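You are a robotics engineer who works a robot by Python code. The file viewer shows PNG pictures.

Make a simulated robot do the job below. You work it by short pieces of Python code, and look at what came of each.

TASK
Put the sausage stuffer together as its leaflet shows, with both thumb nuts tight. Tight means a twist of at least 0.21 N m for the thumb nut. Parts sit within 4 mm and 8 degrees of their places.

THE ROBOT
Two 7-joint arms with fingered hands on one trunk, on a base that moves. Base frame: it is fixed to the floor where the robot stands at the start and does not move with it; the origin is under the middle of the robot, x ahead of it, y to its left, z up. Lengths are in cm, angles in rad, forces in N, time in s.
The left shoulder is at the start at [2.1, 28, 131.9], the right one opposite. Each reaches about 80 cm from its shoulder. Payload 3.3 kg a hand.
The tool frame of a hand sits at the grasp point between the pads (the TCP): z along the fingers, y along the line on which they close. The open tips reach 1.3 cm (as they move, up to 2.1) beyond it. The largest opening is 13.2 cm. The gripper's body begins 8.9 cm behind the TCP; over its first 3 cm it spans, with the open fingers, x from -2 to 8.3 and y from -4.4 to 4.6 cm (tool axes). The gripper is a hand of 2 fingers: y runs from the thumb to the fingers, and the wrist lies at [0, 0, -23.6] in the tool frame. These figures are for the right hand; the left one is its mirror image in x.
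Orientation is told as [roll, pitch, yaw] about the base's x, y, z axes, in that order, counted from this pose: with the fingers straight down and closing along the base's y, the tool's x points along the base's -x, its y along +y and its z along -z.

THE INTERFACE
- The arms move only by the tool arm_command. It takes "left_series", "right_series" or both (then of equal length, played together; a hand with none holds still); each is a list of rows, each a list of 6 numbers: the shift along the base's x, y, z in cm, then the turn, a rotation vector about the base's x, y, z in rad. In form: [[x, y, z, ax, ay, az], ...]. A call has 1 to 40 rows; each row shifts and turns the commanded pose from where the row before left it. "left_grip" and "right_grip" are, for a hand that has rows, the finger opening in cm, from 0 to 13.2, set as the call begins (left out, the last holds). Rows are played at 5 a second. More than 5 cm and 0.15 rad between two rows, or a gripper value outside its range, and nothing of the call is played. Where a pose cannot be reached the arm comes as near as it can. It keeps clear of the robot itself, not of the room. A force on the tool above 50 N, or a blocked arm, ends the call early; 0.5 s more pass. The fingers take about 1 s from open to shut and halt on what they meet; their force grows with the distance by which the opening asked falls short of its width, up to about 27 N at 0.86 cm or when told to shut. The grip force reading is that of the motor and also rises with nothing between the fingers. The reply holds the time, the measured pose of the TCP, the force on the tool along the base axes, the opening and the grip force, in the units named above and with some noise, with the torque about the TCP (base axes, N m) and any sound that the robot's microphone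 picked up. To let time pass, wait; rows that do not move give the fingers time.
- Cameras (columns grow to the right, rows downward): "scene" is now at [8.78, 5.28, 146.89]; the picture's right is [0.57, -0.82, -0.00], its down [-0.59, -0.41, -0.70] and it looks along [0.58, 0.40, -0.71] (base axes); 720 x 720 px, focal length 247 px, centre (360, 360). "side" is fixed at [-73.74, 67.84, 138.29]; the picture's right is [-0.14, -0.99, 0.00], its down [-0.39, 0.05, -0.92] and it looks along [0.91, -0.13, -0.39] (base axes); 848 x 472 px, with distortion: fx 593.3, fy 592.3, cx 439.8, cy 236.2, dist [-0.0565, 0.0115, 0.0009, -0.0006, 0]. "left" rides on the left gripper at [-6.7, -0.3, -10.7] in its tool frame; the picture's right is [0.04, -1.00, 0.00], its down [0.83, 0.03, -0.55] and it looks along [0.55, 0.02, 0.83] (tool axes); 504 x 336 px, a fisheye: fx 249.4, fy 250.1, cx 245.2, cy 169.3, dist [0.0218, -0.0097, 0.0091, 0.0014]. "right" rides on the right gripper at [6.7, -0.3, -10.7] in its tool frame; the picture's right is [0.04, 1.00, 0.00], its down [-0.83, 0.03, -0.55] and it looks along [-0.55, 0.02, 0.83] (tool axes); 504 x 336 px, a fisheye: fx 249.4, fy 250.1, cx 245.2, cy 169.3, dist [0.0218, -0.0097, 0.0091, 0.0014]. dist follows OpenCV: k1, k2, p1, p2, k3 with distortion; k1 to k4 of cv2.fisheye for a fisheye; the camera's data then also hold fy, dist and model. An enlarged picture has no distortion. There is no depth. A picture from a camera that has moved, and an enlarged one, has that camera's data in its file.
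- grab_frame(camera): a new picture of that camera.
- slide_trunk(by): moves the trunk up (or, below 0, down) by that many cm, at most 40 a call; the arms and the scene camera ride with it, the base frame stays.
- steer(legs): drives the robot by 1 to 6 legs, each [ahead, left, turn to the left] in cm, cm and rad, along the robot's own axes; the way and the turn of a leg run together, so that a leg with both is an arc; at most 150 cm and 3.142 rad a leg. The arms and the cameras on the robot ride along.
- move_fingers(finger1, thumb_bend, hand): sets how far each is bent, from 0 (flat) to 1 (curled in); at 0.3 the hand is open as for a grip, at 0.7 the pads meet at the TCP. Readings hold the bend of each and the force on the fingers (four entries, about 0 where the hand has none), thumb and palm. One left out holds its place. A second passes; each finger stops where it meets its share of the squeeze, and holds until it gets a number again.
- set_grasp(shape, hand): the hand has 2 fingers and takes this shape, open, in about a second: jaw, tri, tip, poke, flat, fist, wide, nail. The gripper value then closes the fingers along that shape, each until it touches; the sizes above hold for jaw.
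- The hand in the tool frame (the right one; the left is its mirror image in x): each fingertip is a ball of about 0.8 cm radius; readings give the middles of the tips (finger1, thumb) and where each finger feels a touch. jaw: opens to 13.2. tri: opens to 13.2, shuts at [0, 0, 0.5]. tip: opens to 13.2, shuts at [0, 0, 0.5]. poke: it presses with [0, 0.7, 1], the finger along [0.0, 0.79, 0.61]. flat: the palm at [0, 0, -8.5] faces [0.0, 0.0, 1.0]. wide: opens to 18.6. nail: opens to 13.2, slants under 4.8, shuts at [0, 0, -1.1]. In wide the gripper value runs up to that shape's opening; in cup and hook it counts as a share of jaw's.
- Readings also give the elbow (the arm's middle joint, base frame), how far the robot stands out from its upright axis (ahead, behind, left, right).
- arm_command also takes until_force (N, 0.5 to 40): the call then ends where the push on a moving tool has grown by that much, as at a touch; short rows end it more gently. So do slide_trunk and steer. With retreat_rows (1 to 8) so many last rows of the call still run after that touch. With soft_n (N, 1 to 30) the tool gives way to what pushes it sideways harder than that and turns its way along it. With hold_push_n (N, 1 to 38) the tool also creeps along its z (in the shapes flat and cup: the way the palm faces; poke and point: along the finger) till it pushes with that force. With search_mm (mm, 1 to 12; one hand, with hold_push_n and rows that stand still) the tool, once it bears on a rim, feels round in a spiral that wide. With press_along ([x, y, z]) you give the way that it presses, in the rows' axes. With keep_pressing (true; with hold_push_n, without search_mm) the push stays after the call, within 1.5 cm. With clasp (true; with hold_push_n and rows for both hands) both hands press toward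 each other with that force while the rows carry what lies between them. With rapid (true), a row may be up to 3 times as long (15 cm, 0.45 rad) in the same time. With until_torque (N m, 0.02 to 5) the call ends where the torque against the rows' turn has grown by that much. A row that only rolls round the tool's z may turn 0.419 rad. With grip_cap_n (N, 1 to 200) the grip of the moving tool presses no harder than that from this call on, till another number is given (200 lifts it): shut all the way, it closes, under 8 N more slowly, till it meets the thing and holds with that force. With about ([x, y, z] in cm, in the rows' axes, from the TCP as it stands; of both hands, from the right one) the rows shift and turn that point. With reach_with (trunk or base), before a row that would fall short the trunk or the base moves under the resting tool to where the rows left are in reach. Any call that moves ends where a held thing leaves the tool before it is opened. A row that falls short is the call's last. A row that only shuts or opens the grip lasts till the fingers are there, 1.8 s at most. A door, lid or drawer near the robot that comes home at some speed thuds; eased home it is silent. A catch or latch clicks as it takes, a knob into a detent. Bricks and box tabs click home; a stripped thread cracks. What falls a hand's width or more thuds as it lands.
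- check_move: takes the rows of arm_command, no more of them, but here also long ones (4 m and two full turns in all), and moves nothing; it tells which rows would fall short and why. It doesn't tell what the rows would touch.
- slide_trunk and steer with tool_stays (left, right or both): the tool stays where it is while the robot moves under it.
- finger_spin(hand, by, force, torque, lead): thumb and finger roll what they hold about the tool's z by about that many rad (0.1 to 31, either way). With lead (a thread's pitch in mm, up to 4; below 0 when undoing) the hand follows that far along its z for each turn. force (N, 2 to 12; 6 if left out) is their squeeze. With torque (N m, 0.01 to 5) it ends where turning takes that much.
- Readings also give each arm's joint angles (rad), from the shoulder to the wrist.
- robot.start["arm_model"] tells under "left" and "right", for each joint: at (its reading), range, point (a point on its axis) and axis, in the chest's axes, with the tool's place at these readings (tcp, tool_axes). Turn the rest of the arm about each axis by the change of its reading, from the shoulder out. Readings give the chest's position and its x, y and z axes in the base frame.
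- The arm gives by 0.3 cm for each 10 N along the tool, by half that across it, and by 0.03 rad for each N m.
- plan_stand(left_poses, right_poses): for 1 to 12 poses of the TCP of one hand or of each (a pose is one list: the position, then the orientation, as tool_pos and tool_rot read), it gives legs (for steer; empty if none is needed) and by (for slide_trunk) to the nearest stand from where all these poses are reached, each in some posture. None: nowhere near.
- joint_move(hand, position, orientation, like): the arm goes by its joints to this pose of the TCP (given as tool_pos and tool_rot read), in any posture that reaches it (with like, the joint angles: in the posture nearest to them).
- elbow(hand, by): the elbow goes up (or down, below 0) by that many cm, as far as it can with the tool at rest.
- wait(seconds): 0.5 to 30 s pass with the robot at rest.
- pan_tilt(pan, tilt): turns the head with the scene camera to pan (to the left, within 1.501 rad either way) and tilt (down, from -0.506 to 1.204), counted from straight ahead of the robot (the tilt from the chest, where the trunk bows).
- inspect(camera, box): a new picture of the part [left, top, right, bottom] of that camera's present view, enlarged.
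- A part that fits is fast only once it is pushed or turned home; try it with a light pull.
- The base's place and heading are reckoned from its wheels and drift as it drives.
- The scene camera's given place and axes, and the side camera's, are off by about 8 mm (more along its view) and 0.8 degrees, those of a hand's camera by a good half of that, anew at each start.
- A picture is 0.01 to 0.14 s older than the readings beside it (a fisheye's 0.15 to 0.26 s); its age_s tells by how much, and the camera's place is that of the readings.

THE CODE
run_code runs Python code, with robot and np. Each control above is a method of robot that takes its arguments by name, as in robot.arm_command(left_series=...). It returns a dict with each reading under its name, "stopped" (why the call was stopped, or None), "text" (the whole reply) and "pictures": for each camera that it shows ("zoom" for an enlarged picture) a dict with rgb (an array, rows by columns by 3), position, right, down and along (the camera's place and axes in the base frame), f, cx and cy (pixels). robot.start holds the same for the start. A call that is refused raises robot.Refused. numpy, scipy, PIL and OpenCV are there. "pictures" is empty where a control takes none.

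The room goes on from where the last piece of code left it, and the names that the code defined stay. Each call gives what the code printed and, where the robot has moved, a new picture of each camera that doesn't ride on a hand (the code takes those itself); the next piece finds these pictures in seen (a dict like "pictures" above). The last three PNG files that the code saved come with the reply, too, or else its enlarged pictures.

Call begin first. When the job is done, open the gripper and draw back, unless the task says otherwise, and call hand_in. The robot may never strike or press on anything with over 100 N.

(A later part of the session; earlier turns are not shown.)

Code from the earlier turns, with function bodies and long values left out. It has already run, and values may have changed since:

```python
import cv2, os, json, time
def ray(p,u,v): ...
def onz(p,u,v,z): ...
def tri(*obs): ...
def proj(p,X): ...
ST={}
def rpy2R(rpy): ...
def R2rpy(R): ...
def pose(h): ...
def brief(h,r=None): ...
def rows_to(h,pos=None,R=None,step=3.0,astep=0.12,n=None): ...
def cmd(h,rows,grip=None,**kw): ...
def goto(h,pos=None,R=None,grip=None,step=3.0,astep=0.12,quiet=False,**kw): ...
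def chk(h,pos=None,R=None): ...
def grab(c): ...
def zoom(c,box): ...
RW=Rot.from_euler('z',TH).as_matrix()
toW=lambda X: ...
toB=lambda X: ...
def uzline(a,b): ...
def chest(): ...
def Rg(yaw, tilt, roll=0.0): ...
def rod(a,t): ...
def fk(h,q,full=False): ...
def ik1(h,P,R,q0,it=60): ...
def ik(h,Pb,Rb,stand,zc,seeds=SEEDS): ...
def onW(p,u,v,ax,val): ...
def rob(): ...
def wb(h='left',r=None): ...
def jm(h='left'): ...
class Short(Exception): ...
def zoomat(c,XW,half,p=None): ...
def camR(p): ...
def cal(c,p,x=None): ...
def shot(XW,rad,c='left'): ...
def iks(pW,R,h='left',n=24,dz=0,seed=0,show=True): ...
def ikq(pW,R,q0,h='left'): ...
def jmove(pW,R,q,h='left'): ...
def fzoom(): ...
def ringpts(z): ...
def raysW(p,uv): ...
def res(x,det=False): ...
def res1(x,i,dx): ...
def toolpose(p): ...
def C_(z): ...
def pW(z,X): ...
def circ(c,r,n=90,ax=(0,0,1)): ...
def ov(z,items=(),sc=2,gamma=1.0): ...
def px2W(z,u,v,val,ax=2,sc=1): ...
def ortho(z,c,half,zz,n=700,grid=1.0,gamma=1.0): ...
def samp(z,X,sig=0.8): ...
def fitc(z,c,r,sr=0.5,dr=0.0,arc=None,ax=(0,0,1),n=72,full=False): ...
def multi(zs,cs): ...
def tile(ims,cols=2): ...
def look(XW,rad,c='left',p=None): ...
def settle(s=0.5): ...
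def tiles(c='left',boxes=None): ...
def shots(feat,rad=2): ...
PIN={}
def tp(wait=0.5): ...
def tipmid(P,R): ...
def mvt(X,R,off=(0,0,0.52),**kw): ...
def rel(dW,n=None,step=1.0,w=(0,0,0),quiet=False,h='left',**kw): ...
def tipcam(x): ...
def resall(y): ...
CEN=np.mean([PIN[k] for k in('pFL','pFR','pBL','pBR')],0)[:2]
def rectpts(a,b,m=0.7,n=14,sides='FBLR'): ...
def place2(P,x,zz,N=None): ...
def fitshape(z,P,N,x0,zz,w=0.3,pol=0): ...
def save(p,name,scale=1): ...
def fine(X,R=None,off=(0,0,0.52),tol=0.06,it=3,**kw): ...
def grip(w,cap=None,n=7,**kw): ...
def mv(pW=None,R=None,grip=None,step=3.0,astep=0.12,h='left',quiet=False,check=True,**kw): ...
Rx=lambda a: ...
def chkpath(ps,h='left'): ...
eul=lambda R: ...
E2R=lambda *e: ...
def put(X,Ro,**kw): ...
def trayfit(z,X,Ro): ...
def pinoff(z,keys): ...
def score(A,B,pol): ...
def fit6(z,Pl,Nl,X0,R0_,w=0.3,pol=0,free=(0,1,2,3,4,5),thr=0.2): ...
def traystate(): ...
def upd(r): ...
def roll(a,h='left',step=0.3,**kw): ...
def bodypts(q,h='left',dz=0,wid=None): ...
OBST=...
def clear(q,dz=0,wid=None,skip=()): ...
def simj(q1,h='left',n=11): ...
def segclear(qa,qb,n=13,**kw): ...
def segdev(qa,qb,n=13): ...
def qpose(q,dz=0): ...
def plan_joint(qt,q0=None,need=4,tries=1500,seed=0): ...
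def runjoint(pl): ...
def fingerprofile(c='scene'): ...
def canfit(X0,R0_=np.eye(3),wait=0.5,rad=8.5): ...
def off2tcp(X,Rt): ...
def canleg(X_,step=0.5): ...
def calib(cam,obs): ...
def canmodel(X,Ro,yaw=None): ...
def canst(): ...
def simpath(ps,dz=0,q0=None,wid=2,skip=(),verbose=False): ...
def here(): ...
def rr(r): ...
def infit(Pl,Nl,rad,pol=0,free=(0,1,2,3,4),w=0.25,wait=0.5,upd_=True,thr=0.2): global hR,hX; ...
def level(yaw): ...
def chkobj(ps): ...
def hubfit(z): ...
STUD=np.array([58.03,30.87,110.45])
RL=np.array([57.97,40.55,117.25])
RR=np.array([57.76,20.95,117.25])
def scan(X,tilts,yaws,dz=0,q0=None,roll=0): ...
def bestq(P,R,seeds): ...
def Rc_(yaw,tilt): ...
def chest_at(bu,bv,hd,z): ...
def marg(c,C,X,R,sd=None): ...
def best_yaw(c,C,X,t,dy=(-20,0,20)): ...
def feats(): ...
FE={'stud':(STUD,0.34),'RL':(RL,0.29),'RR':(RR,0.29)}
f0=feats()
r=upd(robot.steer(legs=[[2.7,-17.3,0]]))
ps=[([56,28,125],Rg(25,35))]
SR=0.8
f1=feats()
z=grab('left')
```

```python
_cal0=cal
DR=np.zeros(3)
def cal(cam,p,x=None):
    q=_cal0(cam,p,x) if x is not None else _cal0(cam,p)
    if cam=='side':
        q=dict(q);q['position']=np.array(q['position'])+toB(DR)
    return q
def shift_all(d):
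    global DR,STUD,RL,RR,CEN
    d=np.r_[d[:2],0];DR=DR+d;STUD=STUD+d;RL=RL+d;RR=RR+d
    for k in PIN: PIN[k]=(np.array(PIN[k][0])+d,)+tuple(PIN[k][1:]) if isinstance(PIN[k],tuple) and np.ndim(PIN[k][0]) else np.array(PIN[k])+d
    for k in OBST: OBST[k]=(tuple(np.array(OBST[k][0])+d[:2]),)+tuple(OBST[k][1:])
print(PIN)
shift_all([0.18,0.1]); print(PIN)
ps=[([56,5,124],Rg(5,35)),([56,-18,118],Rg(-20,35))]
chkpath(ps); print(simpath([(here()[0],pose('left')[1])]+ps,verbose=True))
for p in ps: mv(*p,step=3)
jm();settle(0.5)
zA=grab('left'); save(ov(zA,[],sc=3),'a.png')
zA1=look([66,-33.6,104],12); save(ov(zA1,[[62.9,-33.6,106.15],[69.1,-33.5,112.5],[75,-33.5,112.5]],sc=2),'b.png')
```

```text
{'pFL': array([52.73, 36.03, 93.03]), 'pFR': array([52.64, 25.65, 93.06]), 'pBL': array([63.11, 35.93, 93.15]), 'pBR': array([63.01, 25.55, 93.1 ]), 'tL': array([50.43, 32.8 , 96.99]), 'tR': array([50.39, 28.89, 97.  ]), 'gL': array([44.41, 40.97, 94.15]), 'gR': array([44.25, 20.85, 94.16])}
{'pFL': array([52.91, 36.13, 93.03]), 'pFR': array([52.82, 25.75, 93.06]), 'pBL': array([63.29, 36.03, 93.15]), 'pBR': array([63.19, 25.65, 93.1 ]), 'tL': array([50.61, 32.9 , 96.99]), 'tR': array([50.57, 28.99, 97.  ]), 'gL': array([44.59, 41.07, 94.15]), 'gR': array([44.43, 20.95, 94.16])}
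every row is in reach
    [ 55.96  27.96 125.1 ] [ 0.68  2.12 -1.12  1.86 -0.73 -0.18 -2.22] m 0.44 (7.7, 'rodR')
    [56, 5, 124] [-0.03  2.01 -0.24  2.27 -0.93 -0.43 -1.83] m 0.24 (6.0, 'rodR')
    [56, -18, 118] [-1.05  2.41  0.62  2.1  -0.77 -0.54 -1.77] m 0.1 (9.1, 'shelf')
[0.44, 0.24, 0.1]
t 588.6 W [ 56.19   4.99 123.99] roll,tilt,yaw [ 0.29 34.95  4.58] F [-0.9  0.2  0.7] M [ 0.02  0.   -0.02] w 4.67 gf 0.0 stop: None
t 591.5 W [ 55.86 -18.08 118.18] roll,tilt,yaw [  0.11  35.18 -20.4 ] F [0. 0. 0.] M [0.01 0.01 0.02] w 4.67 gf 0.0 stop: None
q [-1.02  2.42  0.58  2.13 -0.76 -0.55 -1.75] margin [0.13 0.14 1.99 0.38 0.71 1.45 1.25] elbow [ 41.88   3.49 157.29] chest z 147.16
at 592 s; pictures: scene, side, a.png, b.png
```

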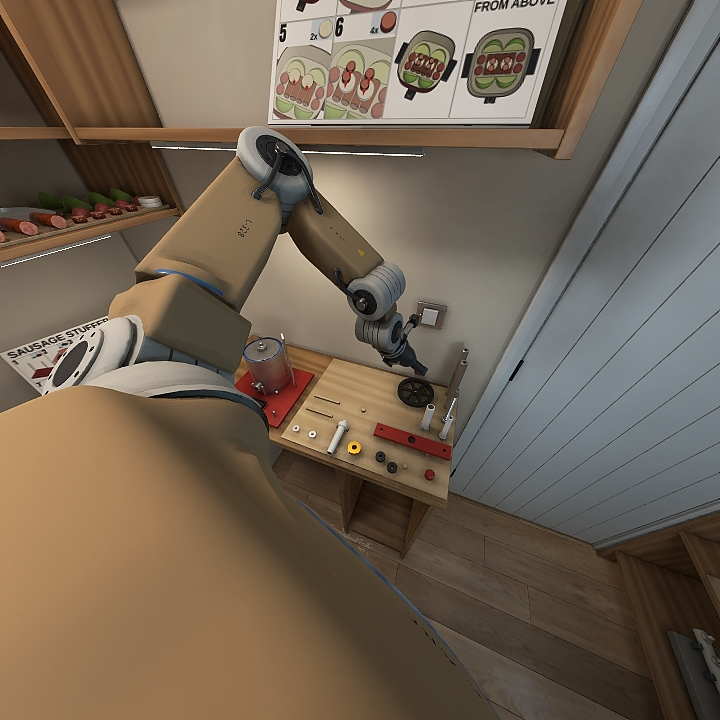

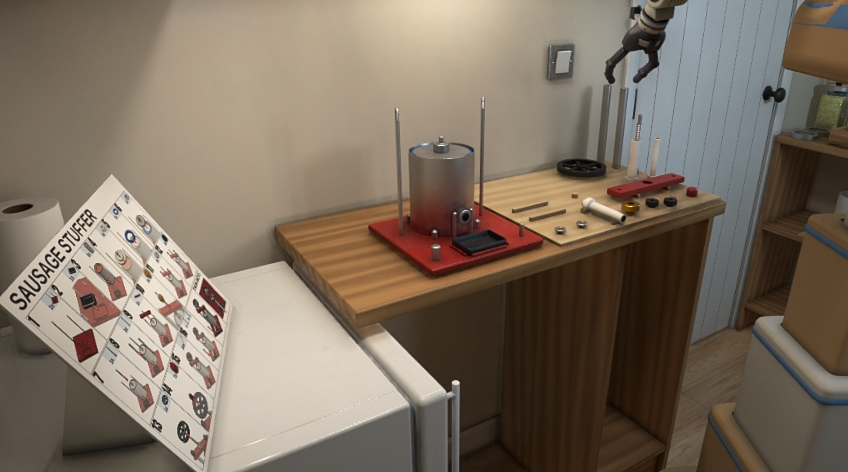

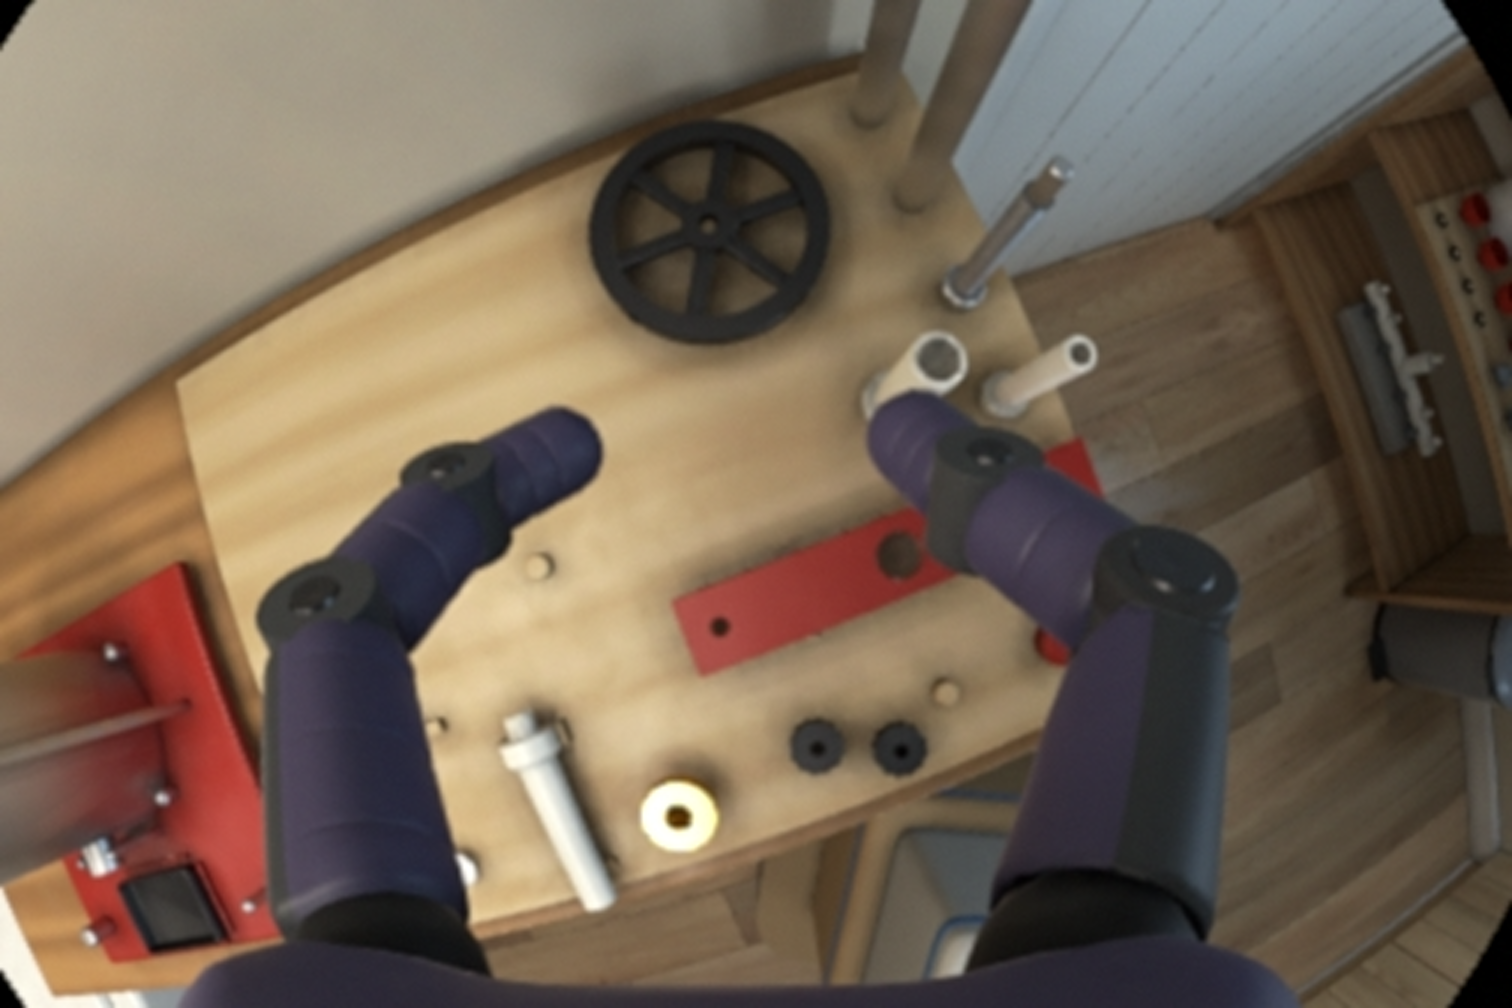

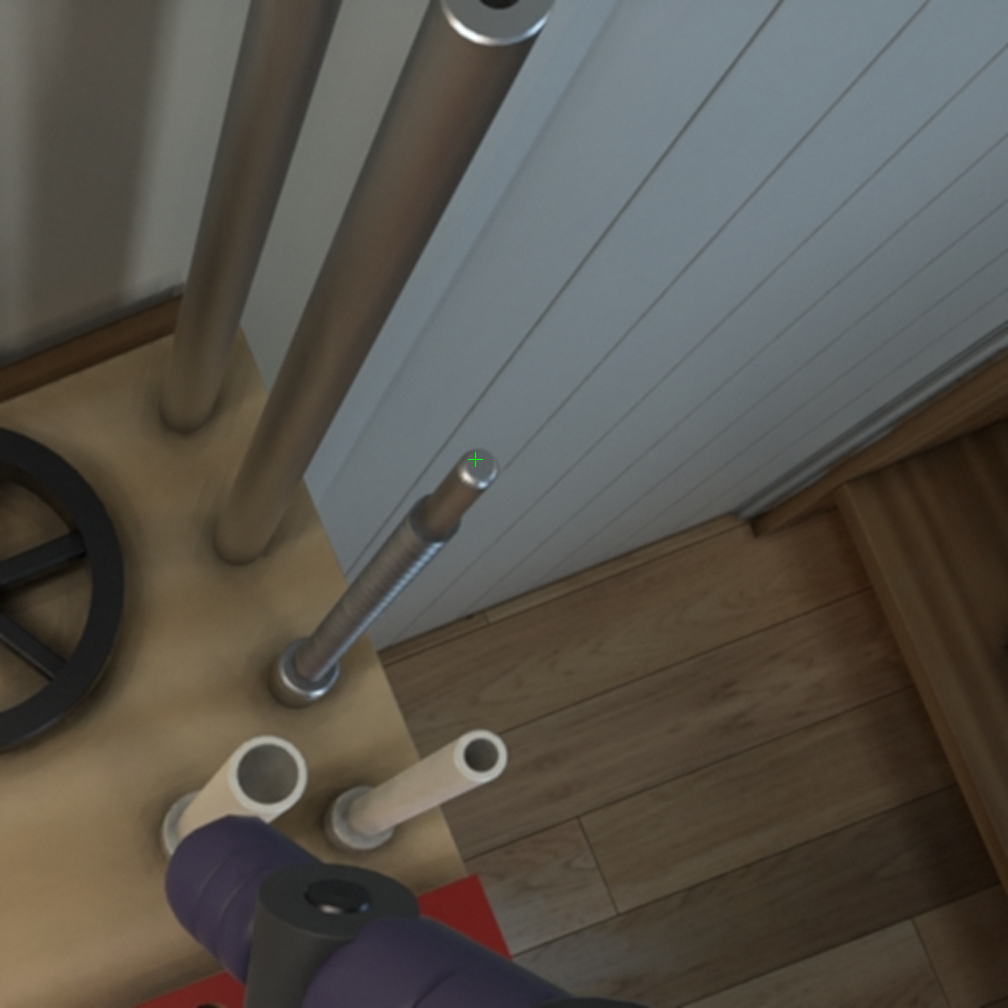

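```python
p=grab('left')
SV={}
for k,X,r in [('wheel',[71.5,-21,92.5],8),('bar',[50.8,-20,93],9),('nuts',[42,-18.5,92],5),('bush',[42.8,-8.7,93],4),('noz',[45,-2,93],7)]:
    SV[k]=look(X,r,'left',p)
save(tile([ov(SV[k],[],sc=1.2,gamma=0.6) for k in SV],3),'a.png')
for X,R in [([56,-18,118],Rg(-20,35)),([62.8,-33.6,104],Rg(-20,45)),([58,0,120],Rg(10,45)),([58,30.8,125],Rg(30,45))]:
    print(X); iks(X,R,n=16)
```

```text
[56, -18, 118]
  m 0.40 [ 1.82  0.92 -2.07  2.09 -1.07 -0.6  -1.87] elbow [ 42.66   6.73 150.81]
  m 0.24 [ 0.25  0.05  0.16  2.13 -0.04 -1.77  1.64] elbow [ 24.35  -5.25 119.83]
  m 0.20 [ 0.3   0.4  -0.3   2.11  0.81 -1.8   1.35] elbow [ 29.52   1.66 122.2 ]
  m 0.00 [-0.94  2.56  0.37  2.12 -0.56 -0.51 -1.71] elbow [ 41.22  -0.24 159.97]
  m 0.00 [ 2.06 -0.4   2.47  2.12  0.61 -0.52 -1.3 ] elbow [ 31.41 -23.3  158.34]
[62.8, -33.6, 104]
  m 0.60 [ 0.56  0.27 -0.71  1.21  0.08 -0.96  2.4 ] elbow [ 32.51  -5.41 124.22]
  m 0.60 [ 1.22  0.4  -1.88  1.17 -0.48 -0.75 -2.41] elbow [ 41.61  -7.78 136.96]
  m 0.42 [ 0.44  0.02 -0.34  1.19  0.35 -0.89  1.77] elbow [ 27.5   -9.78 122.13]
[58, 0, 120]
  m 0.25 [-0.82  2.2   0.27  2.26 -0.98 -0.82 -1.32] elbow [ 39.57  10.22 157.42]
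  m 0.25 [-0.05  0.79 -0.13  2.26  0.87 -1.68  1.84] elbow [ 26.96  14.77 126.43]
  m 0.24 [ 0.06  0.19  0.53  2.27 -0.35 -1.66  2.14] elbow [ 21.98   1.89 119.15]
  m 0.13 [ 1.9  -0.27  2.21  2.27  0.53 -0.78 -0.96] elbow [ 35.65 -20.99 154.87]
  m 0.06 [ 1.89  1.24 -2.16  2.24 -1.4  -0.87 -1.4 ] elbow [ 38.66  15.12 149.5 ]
[58, 30.8, 125]
  m 0.60 [ 2.03  0.57  1.76  1.82  0.87 -0.49 -1.33] elbow [ 42.07   2.71 157.17]
  m 0.48 [ 1.56  2.04 -1.55  1.8  -0.98 -0.54 -2.47] elbow [ 20.06  26.98 147.55]
  m 0.47 [ 0.72  2.09 -1.25  1.85 -0.57 -0.4  -2.21] elbow [ 22.44  24.71 157.07]
  m 0.37 [ 0.32  0.47  1.18  1.86  0.24 -1.64  1.13] elbow [ 30.51   6.83 124.11]
  m 0.36 [ 0.45  0.45  1.41  1.85 -0.54 -1.65  1.61] elbow [ 32.52   5.34 125.07]
at 592 s; pictures: a.png
```

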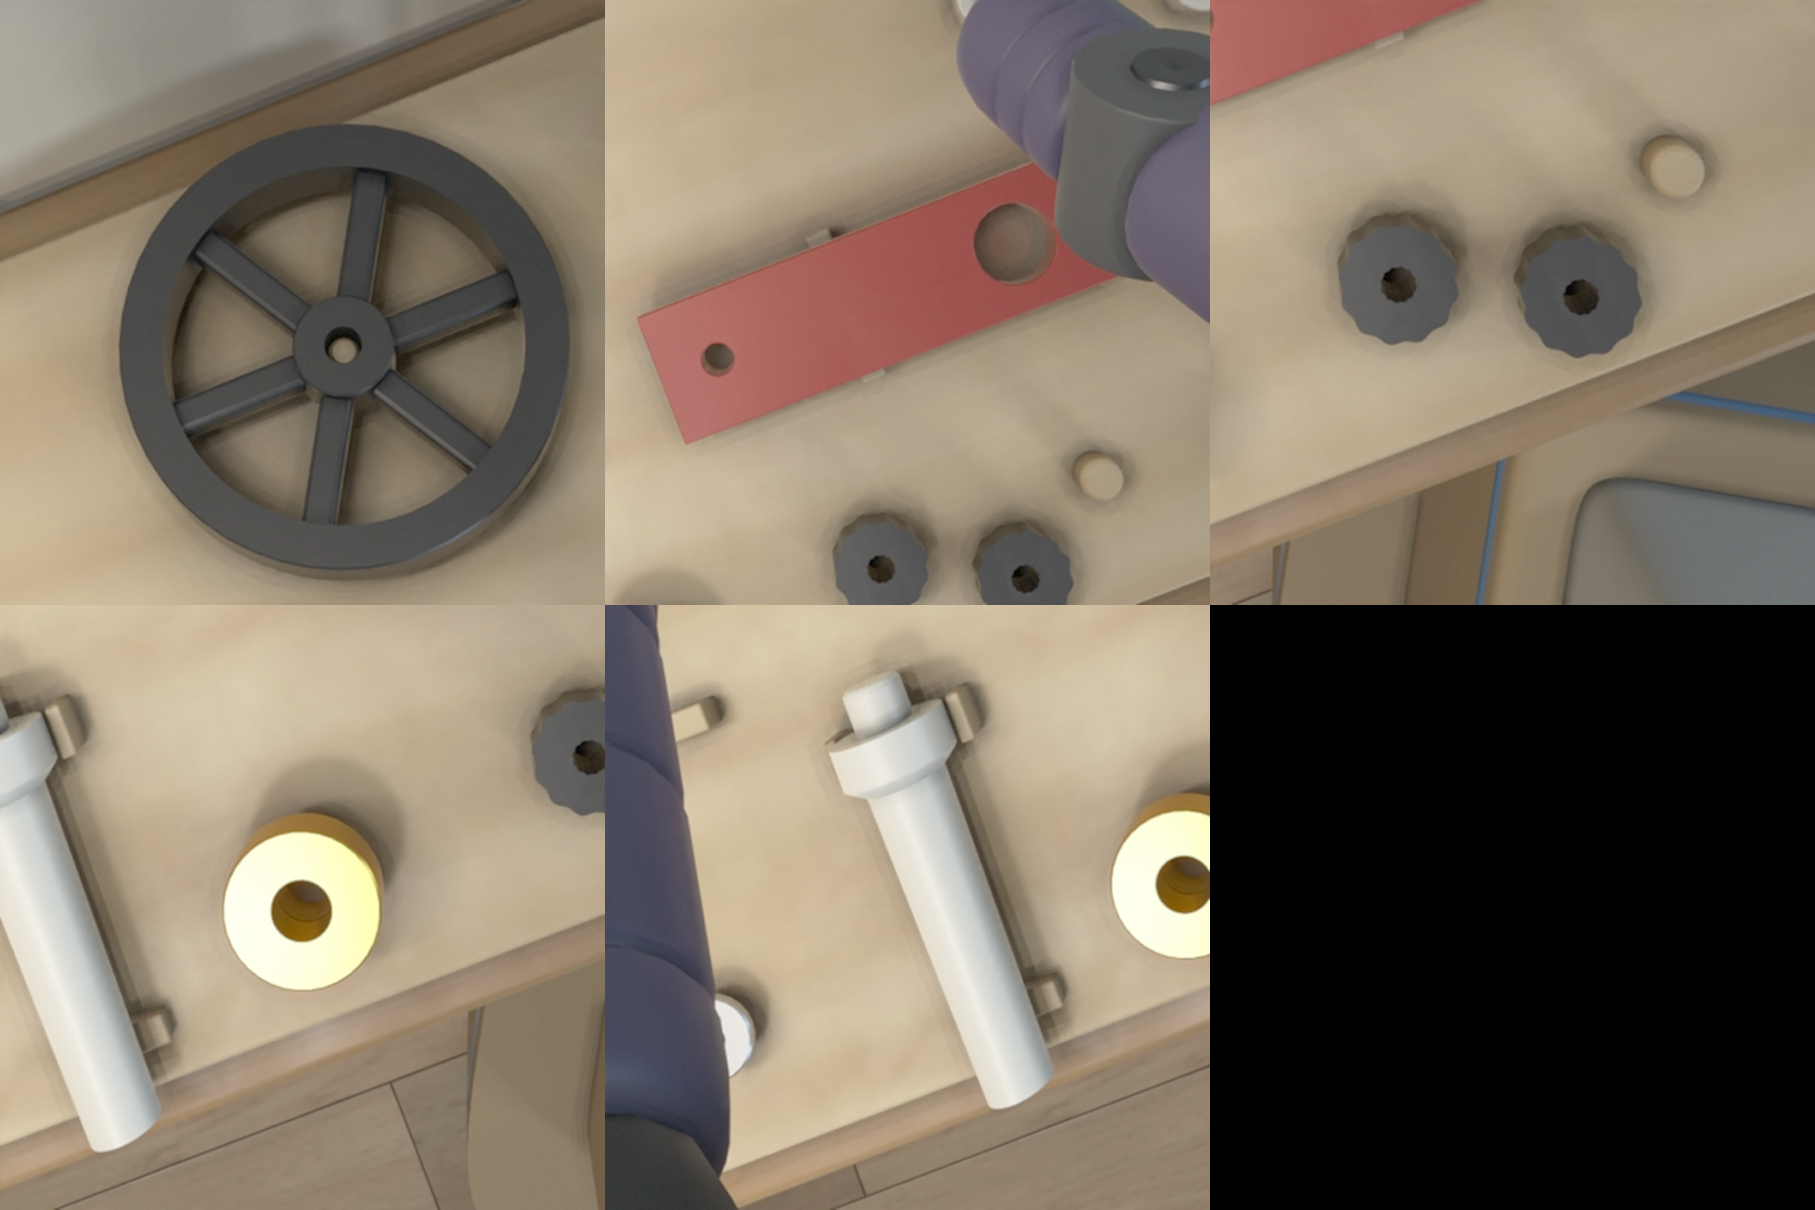

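```python
qt,e,m=ikq([54,-16,118],Rg(-20,40),[1.82,0.92,-2.07,2.09,-1.07,-0.6,-1.87]);print(qt,e,m)
pl=plan_joint(qt);print(pl)
if pl:
    q0=np.array(ST['left_joint angles'])
    for q in pl:
        print('leg',segdev(q0,q),segclear(q0,q),qpose(q)[0]);q0=q
```

```text
[ 1.78  1.01 -2.07  2.26 -1.09 -0.8  -1.82] 5.56635185952112e-16 0.255307162493815
best clearance 9.2
[array([ 0.33,  1.68, -0.6 ,  2.23, -0.41, -0.41, -1.76]), array([ 1.78,  1.01, -2.07,  2.26, -1.09, -0.8 , -1.82])]
leg (np.float64(11.166160933727125), np.float64(0.0)) (9.2, 'shelf') [ 57.87 -10.86 124.82]
leg (np.float64(7.584373992963617), np.float64(2.4808175832981227)) (12.0, 'shelf') [ 54. -16. 118.]
at 592 s; pictures: none, as the robot has not moved
```

```python
runjoint(pl)
ps=[([57.5,-30.5,113],Rg(-25,45))]
chkpath(ps); print(simpath([(here()[0],pose('left')[1])]+ps,verbose=True))
mv(*ps[0],step=2,grip=4.0);jm();settle(0.6)
p=grab('left')
zB1=look([63,-33.6,100],9,'left',p); zB2=look([72,-33.6,111],6,'left',p)
save(tile([ov(zB1,[[62.9,-33.6,106.15]],sc=1.8),ov(zB2,[[69.1,-33.5,112.5],[75,-33.5,112.5]],sc=1.8)],2),'b.png')
save(ov(p,[],sc=3),'a.png')
```

```text
t 594.6 W [ 58.28 -10.9  124.4 ] roll,tilt,yaw [-49.1   18.62  35.64] F [-1.   0.1 -0.2] M [-0.02  0.01 -0.01] w 4.67 gf 0.2 stop: None
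q [ 0.29  1.68 -0.57  2.23 -0.41 -0.41 -1.76] margin [1.45 0.88 1.99 0.28 1.05 1.6  1.25] elbow [ 31.63  22.33 149.73] chest z 147.12
t 597.5 W [ 54.33 -15.93 117.72] roll,tilt,yaw [ -0.23  39.99 -20.  ] F [-0.1 -1.2 -0.4] M [-0.01  0.02 -0.01] w 4.67 gf 0.1 stop: None
q [ 1.73  1.02 -2.06  2.24 -1.05 -0.83 -1.87] margin [1.24 1.42 0.51 0.27 0.42 1.17 1.13] elbow [ 42.03   9.57 149.34] chest z 148.05
every row is in reach
    [ 54.33 -15.93 117.72] [ 1.71  1.03 -2.04  2.22 -1.03 -0.82 -1.91] m 0.29 (12.3, 'shelf')
    [57.5, -30.5, 113] [ 1.48  0.59 -1.97  1.74 -0.78 -0.87 -2.09] m 0.43 (7.1, 'spn')
[0.29, 0.43]
t 599.6 W [ 57.43 -30.62 112.84] roll,tilt,yaw [  0.11  44.86 -25.15] F [-0.3  1.3 -0.8] M [0.04 0.01 0.01] w 4.12 gf 0.0 stop: None
q [ 1.52  0.57 -2.02  1.76 -0.79 -0.87 -2.03] margin [1.45 0.97 0.55 0.76 0.68 1.14 0.97] elbow [ 43.75  -3.42 145.56] chest z 148.05
at 600 s; pictures: scene, side, b.png, a.png
```

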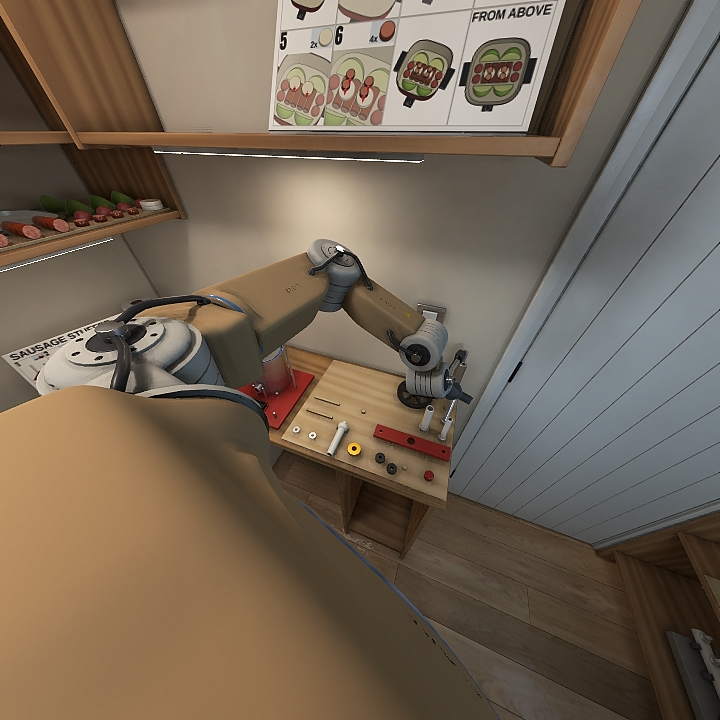

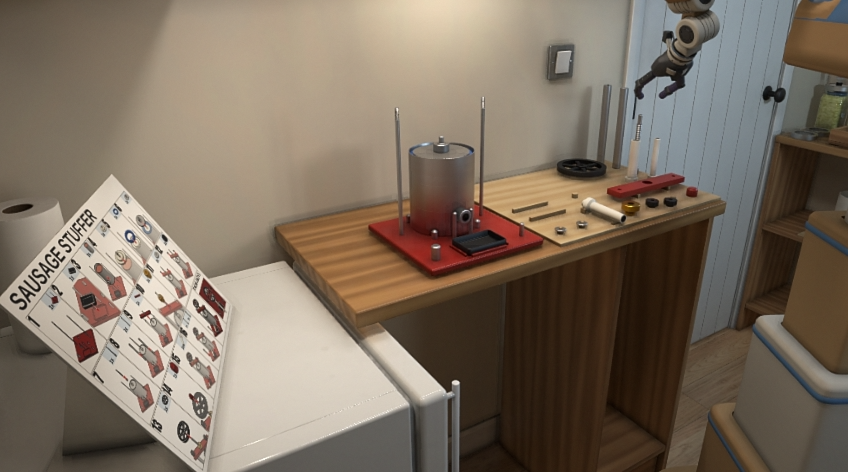

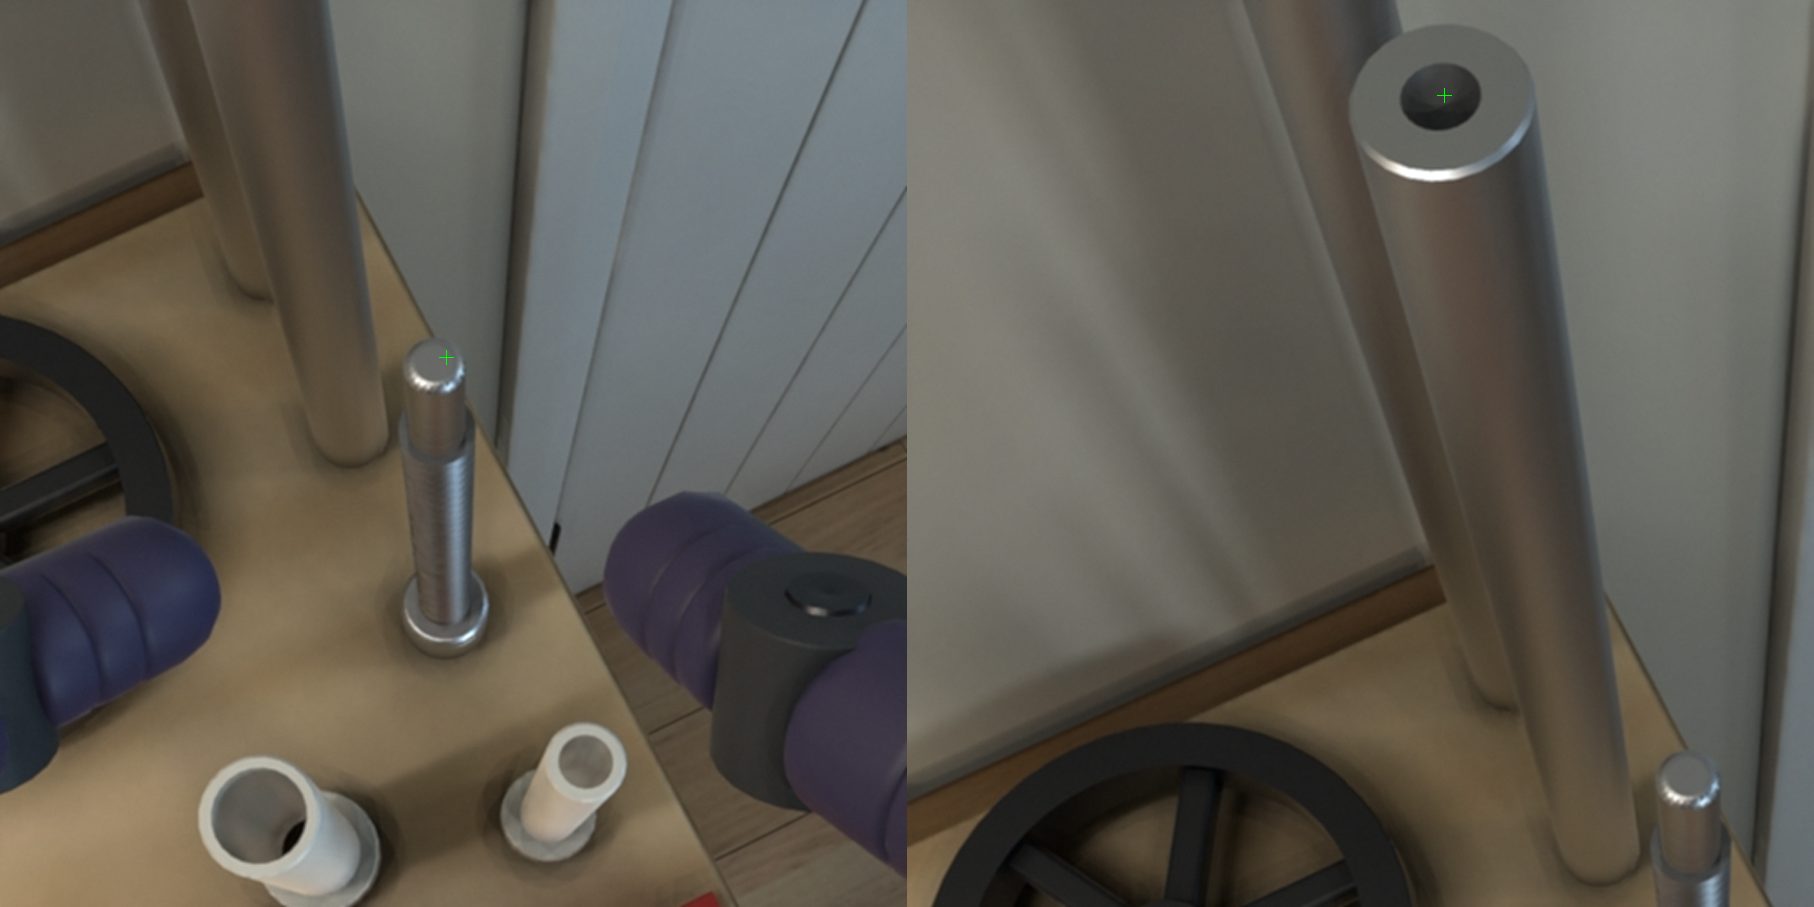

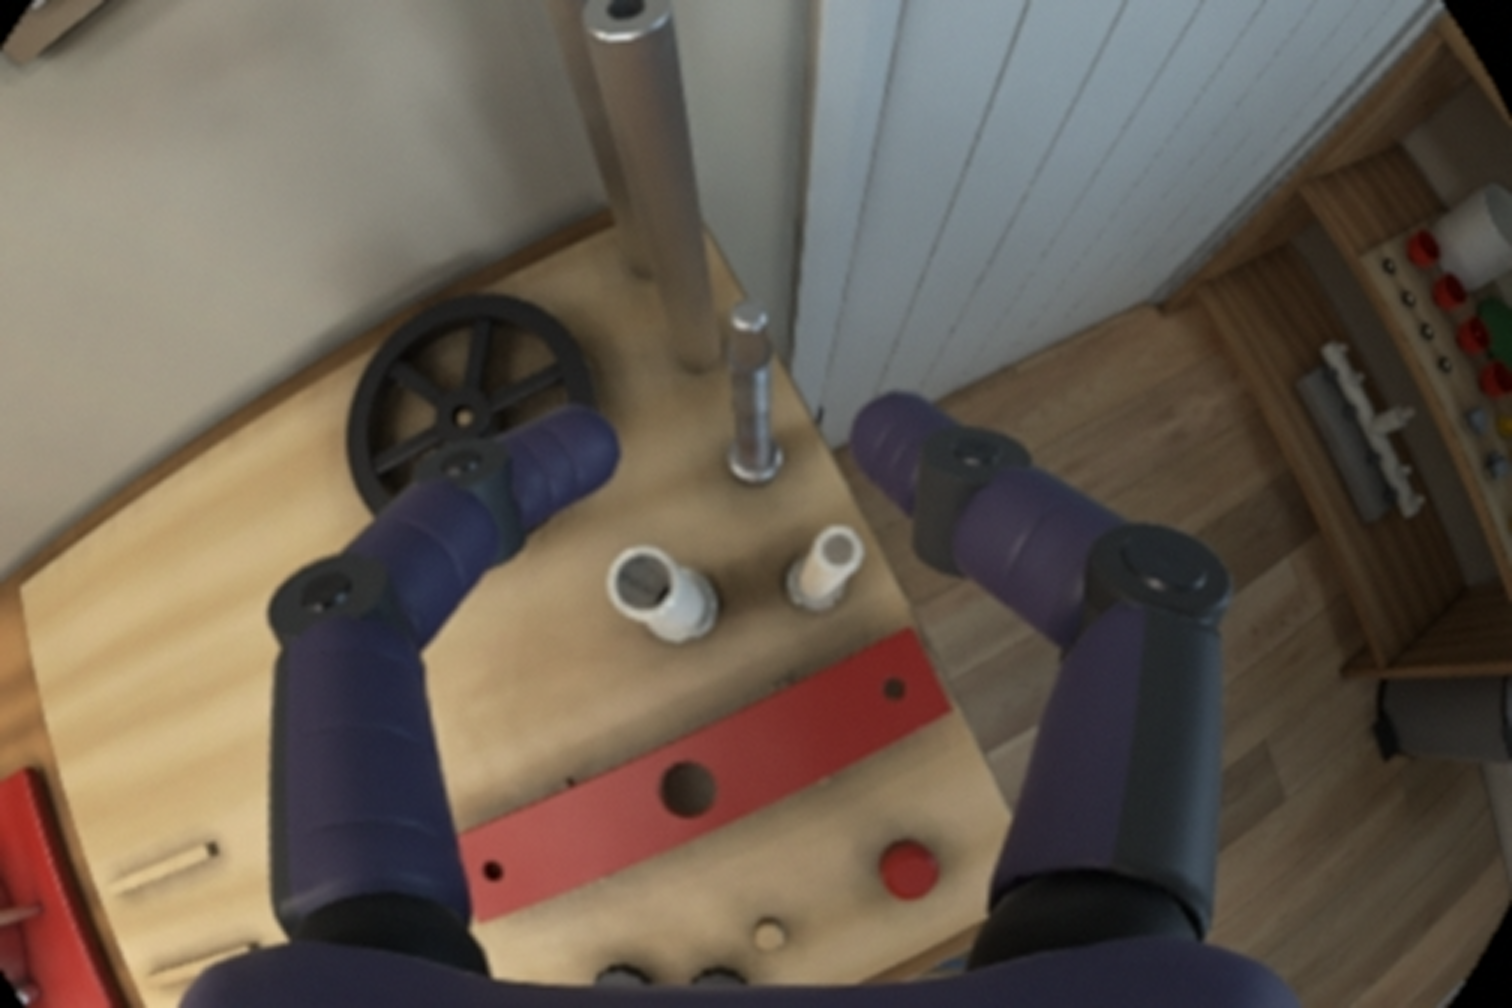

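```python
a=px2W(zA1,478,468,106.15,sc=2);b=px2W(zB1,434,361,106.15,sc=1.8);print(a,b)
SP,e=multi([zA1,zB1],[a,b]);print(SP,e)
def vplane(z,c,z0,z1,half=2.5,ppc=50,gamma=0.8):
    o=toW(C_(z)['position']);d=np.array(c[:2])-o[:2];d/=np.linalg.norm(d);e=np.array([d[1],-d[0],0])
    s=np.arange(-half,half,1/ppc);h=np.arange(z1,z0,-1/ppc)
    X=np.r_[c[:2],0]+s[None,:,None]*e+h[:,None,None]*np.array([0,0,1.])
    uv=pW(z,X.reshape(-1,3)).reshape(len(h),len(s),2).astype(np.float32)
    im=cv2.remap(z['rgb'],uv[...,0],uv[...,1],cv2.INTER_CUBIC);im=(255*(im/255.)**gamma).astype(np.uint8).copy()
    for k in range(int(np.ceil(z0)),int(z1)+1):
        y=int((z1-k)*ppc);cv2.line(im,(0,y),(25,y),(0,255,0),1);cv2.putText(im,str(k),(2,y-3),0,0.45,(0,255,0),1)
        for t in np.arange(-2,2.1,0.5): cv2.circle(im,(int((t+half)*ppc),y),1,(255,0,255) if t else (0,255,0),-1)
    return im
zS=look([63,-33.5,99],10,'side');zC=look([63,-33.5,99],10,'scene')
save(np.concatenate([vplane(z,SP,89,108,ppc=60) for z in (zA1,zB1,zS,zC)],1),'a.png')
```

```text
[ 62.66 -33.58 106.15] [ 62.93 -33.4  106.15]
[ 62.57 -33.25 106.75] [0.1 0.1]
at 600 s; pictures: a.png
```

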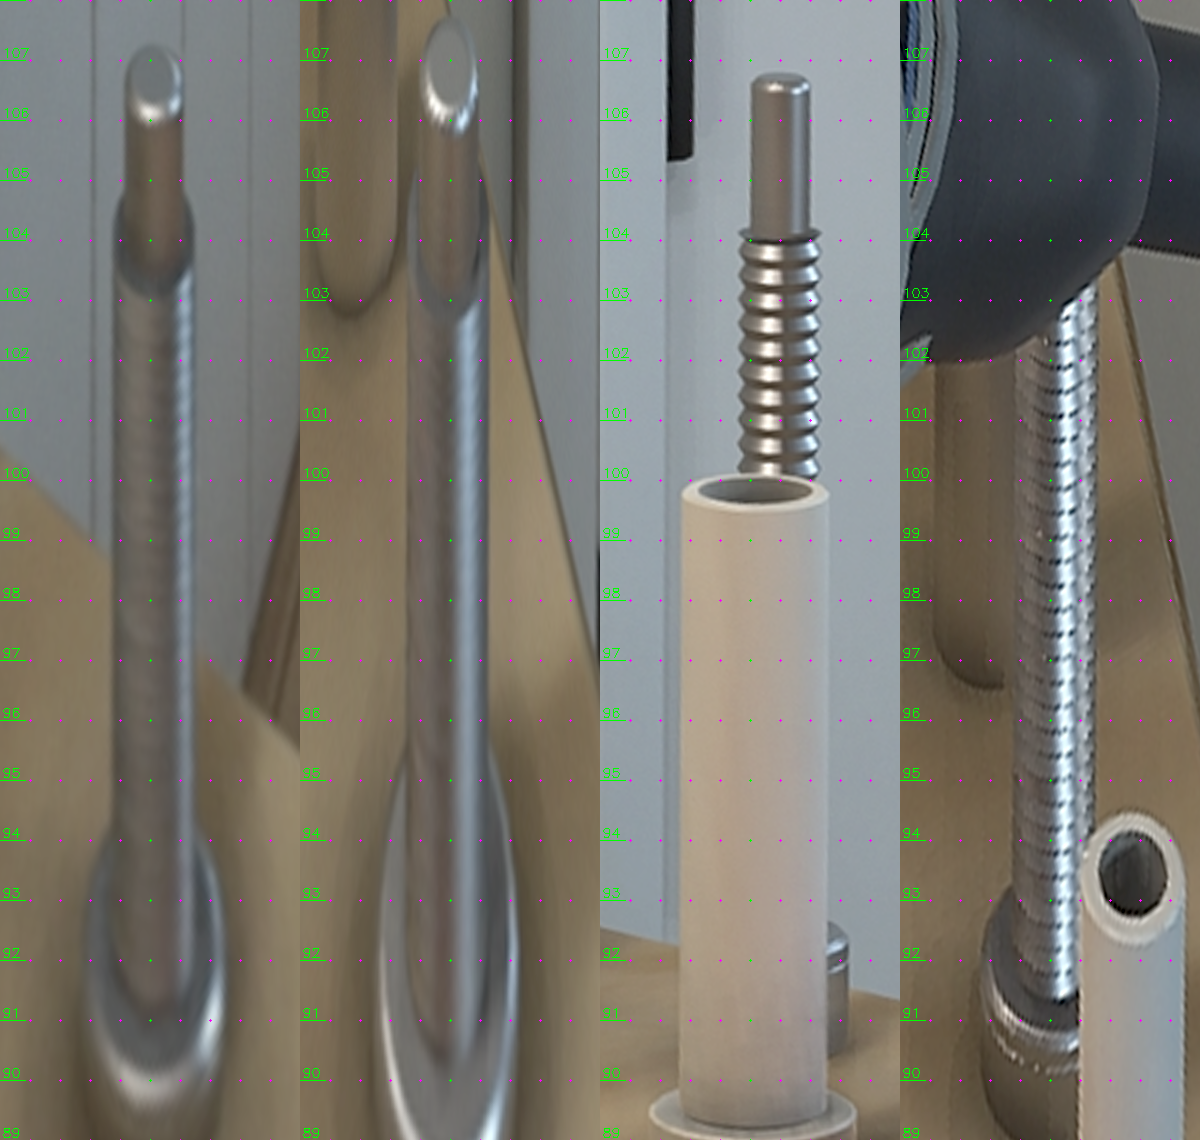

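```python
OBST['spn']=((62.6,-33.25),0.7,106.8)
Rsp=Rg(-25,50)
G=np.array([62.6,-33.25,102.9]);ap=RW.T@Rsp[:,2]
print(simpath([(here()[0],pose('left')[1]),(G-ap*4,Rsp),(G-ap*0.5,Rsp)],verbose=True,wid=4,skip=('spn',)))
mvt(G-ap*4,Rsp,step=1.5)
mvt(G-ap*1.5,Rsp,step=0.8,until_force=3)
P,R=tp(0.6)
zB3=look(SP-[0,0,2],4)
c=fitc(zB3,SP,0.36,sr=0.4);print(c)
print(multi([zA1,zB1,zB3],[a,b,c[0]]))
print('tipmid',tipmid(P,R),'top in tool',R.T@(c[0]-P))
save(ov(zB3,[circ(c[0],0.36),circ(c[0]-[0,0,2.7],0.69),circ(c[0]-[0,0,14.45],1.14),tipmid(P,R)],sc=2),'a.png')
```

```text
[ 57.49 -30.59 113.03] [ 1.49  0.59 -1.97  1.74 -0.78 -0.87 -2.08] m 0.59 (9.1, 'sl1')
    [ 59.82 -31.96 105.47] [ 1.25  0.51 -2.05  1.45 -0.25 -0.89 -2.47] m 0.52 (3.1, 'nzT')
    [ 62.25 -33.09 103.22] [ 1.21  0.43 -2.06  1.23 -0.2  -0.76 -2.49] m 0.5 (3.4, 'nzT')
[0.59, 0.52, 0.5]
t 601.9 W [ 59.31 -31.7  105.71] roll,tilt,yaw [  0.4   50.31 -24.87] F [-0.1 -0.6  0.4] M [-0.01 -0.01  0.02] w 4.12 gf 0.1 stop: None
t 603.9 W [ 61.17 -32.42 104.19] roll,tilt,yaw [ -0.23  49.85 -24.98] F [-0.5  0.7  1.1] M [ 0.01  0.01 -0.01] w 4.12 gf 0.0 stop: None
(array([ 62.49, -33.4 , 106.75]), 0.36, 15)
(array([ 62.62, -33.37, 106.56]), array([0.09, 0.13, 0.09]))
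tipmid [ 61.51 -32.75 103.85] top in tool [-2.94 -0.26 -0.54]
at 604 s; pictures: scene, side, a.png
```

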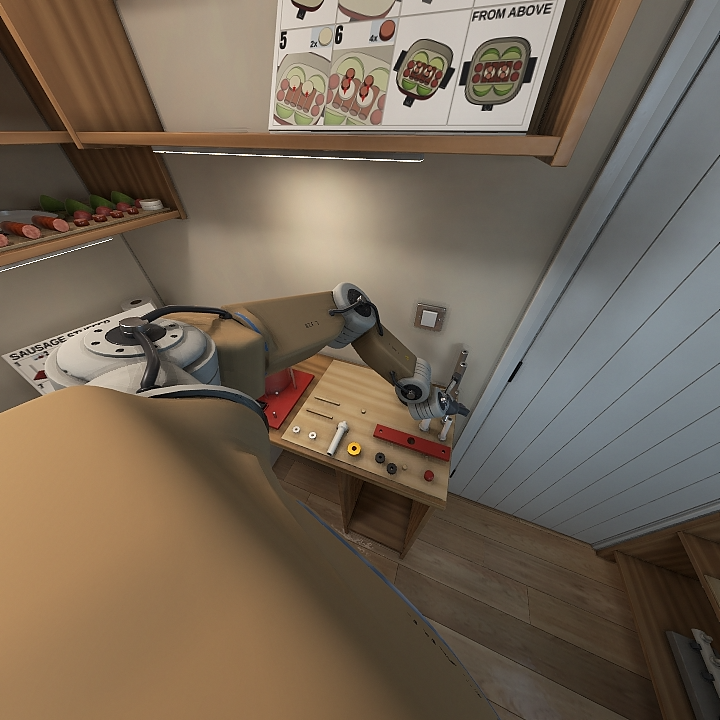

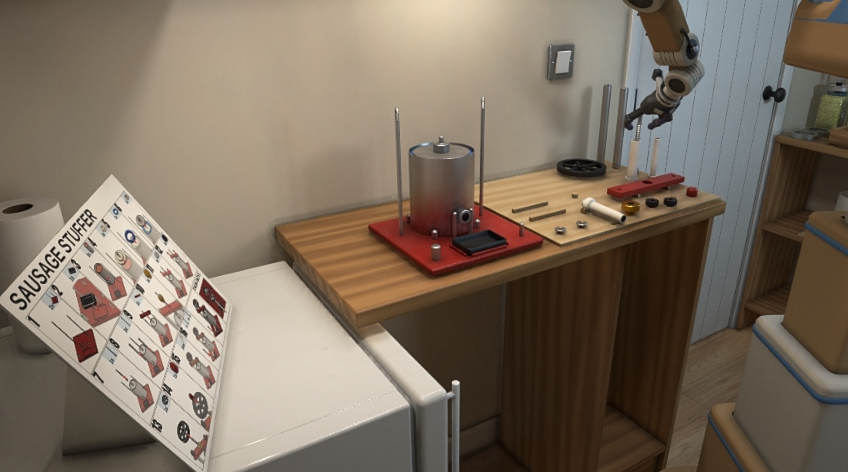

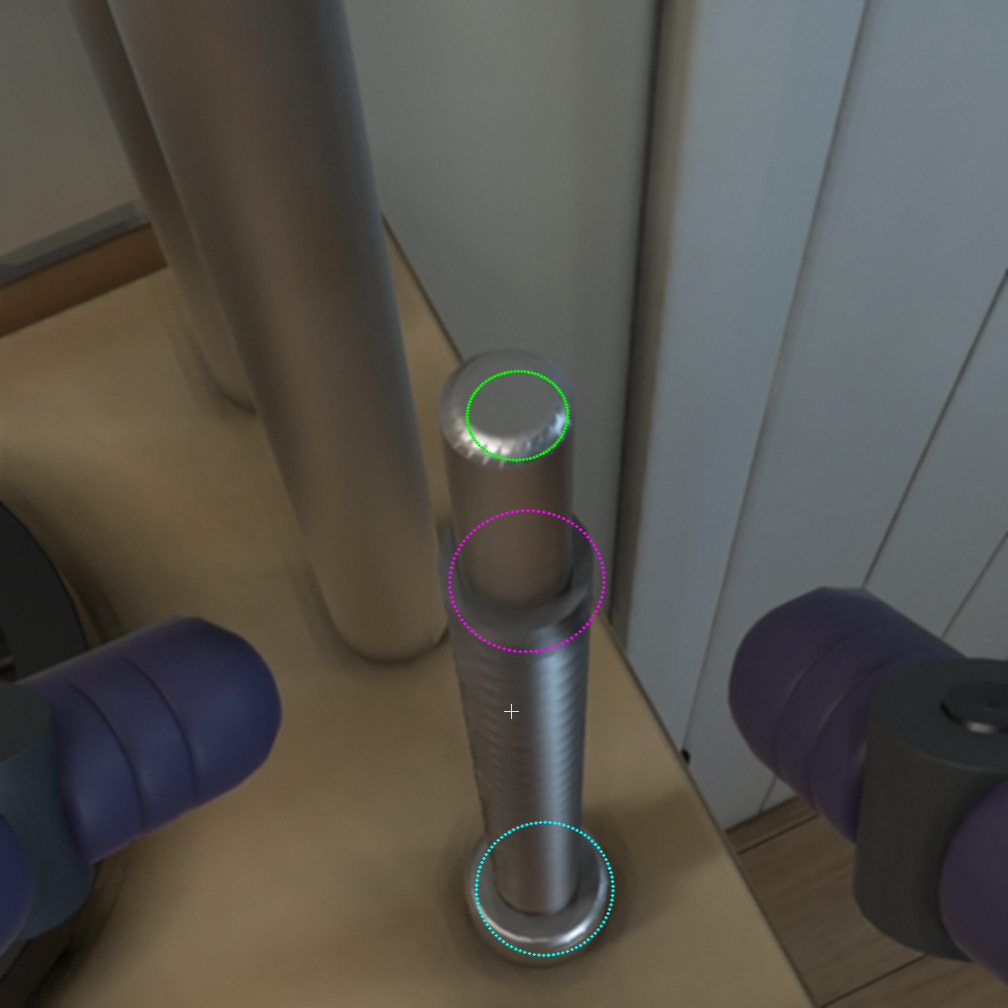

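```python
c3=px2W(zB3,507,402,106.7,sc=2);SP,e=multi([zA1,zB1,zB3],[a,b,c3]);print(c3,SP,e)
so=fitc(zB3,[62.65,-33.3,92.3],1.14,sr=0.3,dr=0.1);print(so)
ax=px2W(zB3,507,402,SP[2],sc=2);print(ax)
G=np.r_[ax[:2],102.9]
P,R=fine(G,Rsp,until_force=3);print(tipmid(P,R))
zB4=look(SP-[0,0,2],4)
save(ov(zB4,[circ(ax,0.36),circ(ax-[0,0,2.7],0.69),circ(ax-[0,0,14.45],1.14),tipmid(P,R)],sc=2),'a.png')
```

```text
[ 62.64 -33.4  106.7 ] [ 62.61 -33.32 106.69] [0.12 0.09 0.09]
(array([ 62.68, -33.4 ,  92.3 ]), 1.151, 46)
[ 62.65 -33.4  106.69]
[ 62.68 -33.45 103.12]
at 609 s; pictures: scene, side, a.png
```

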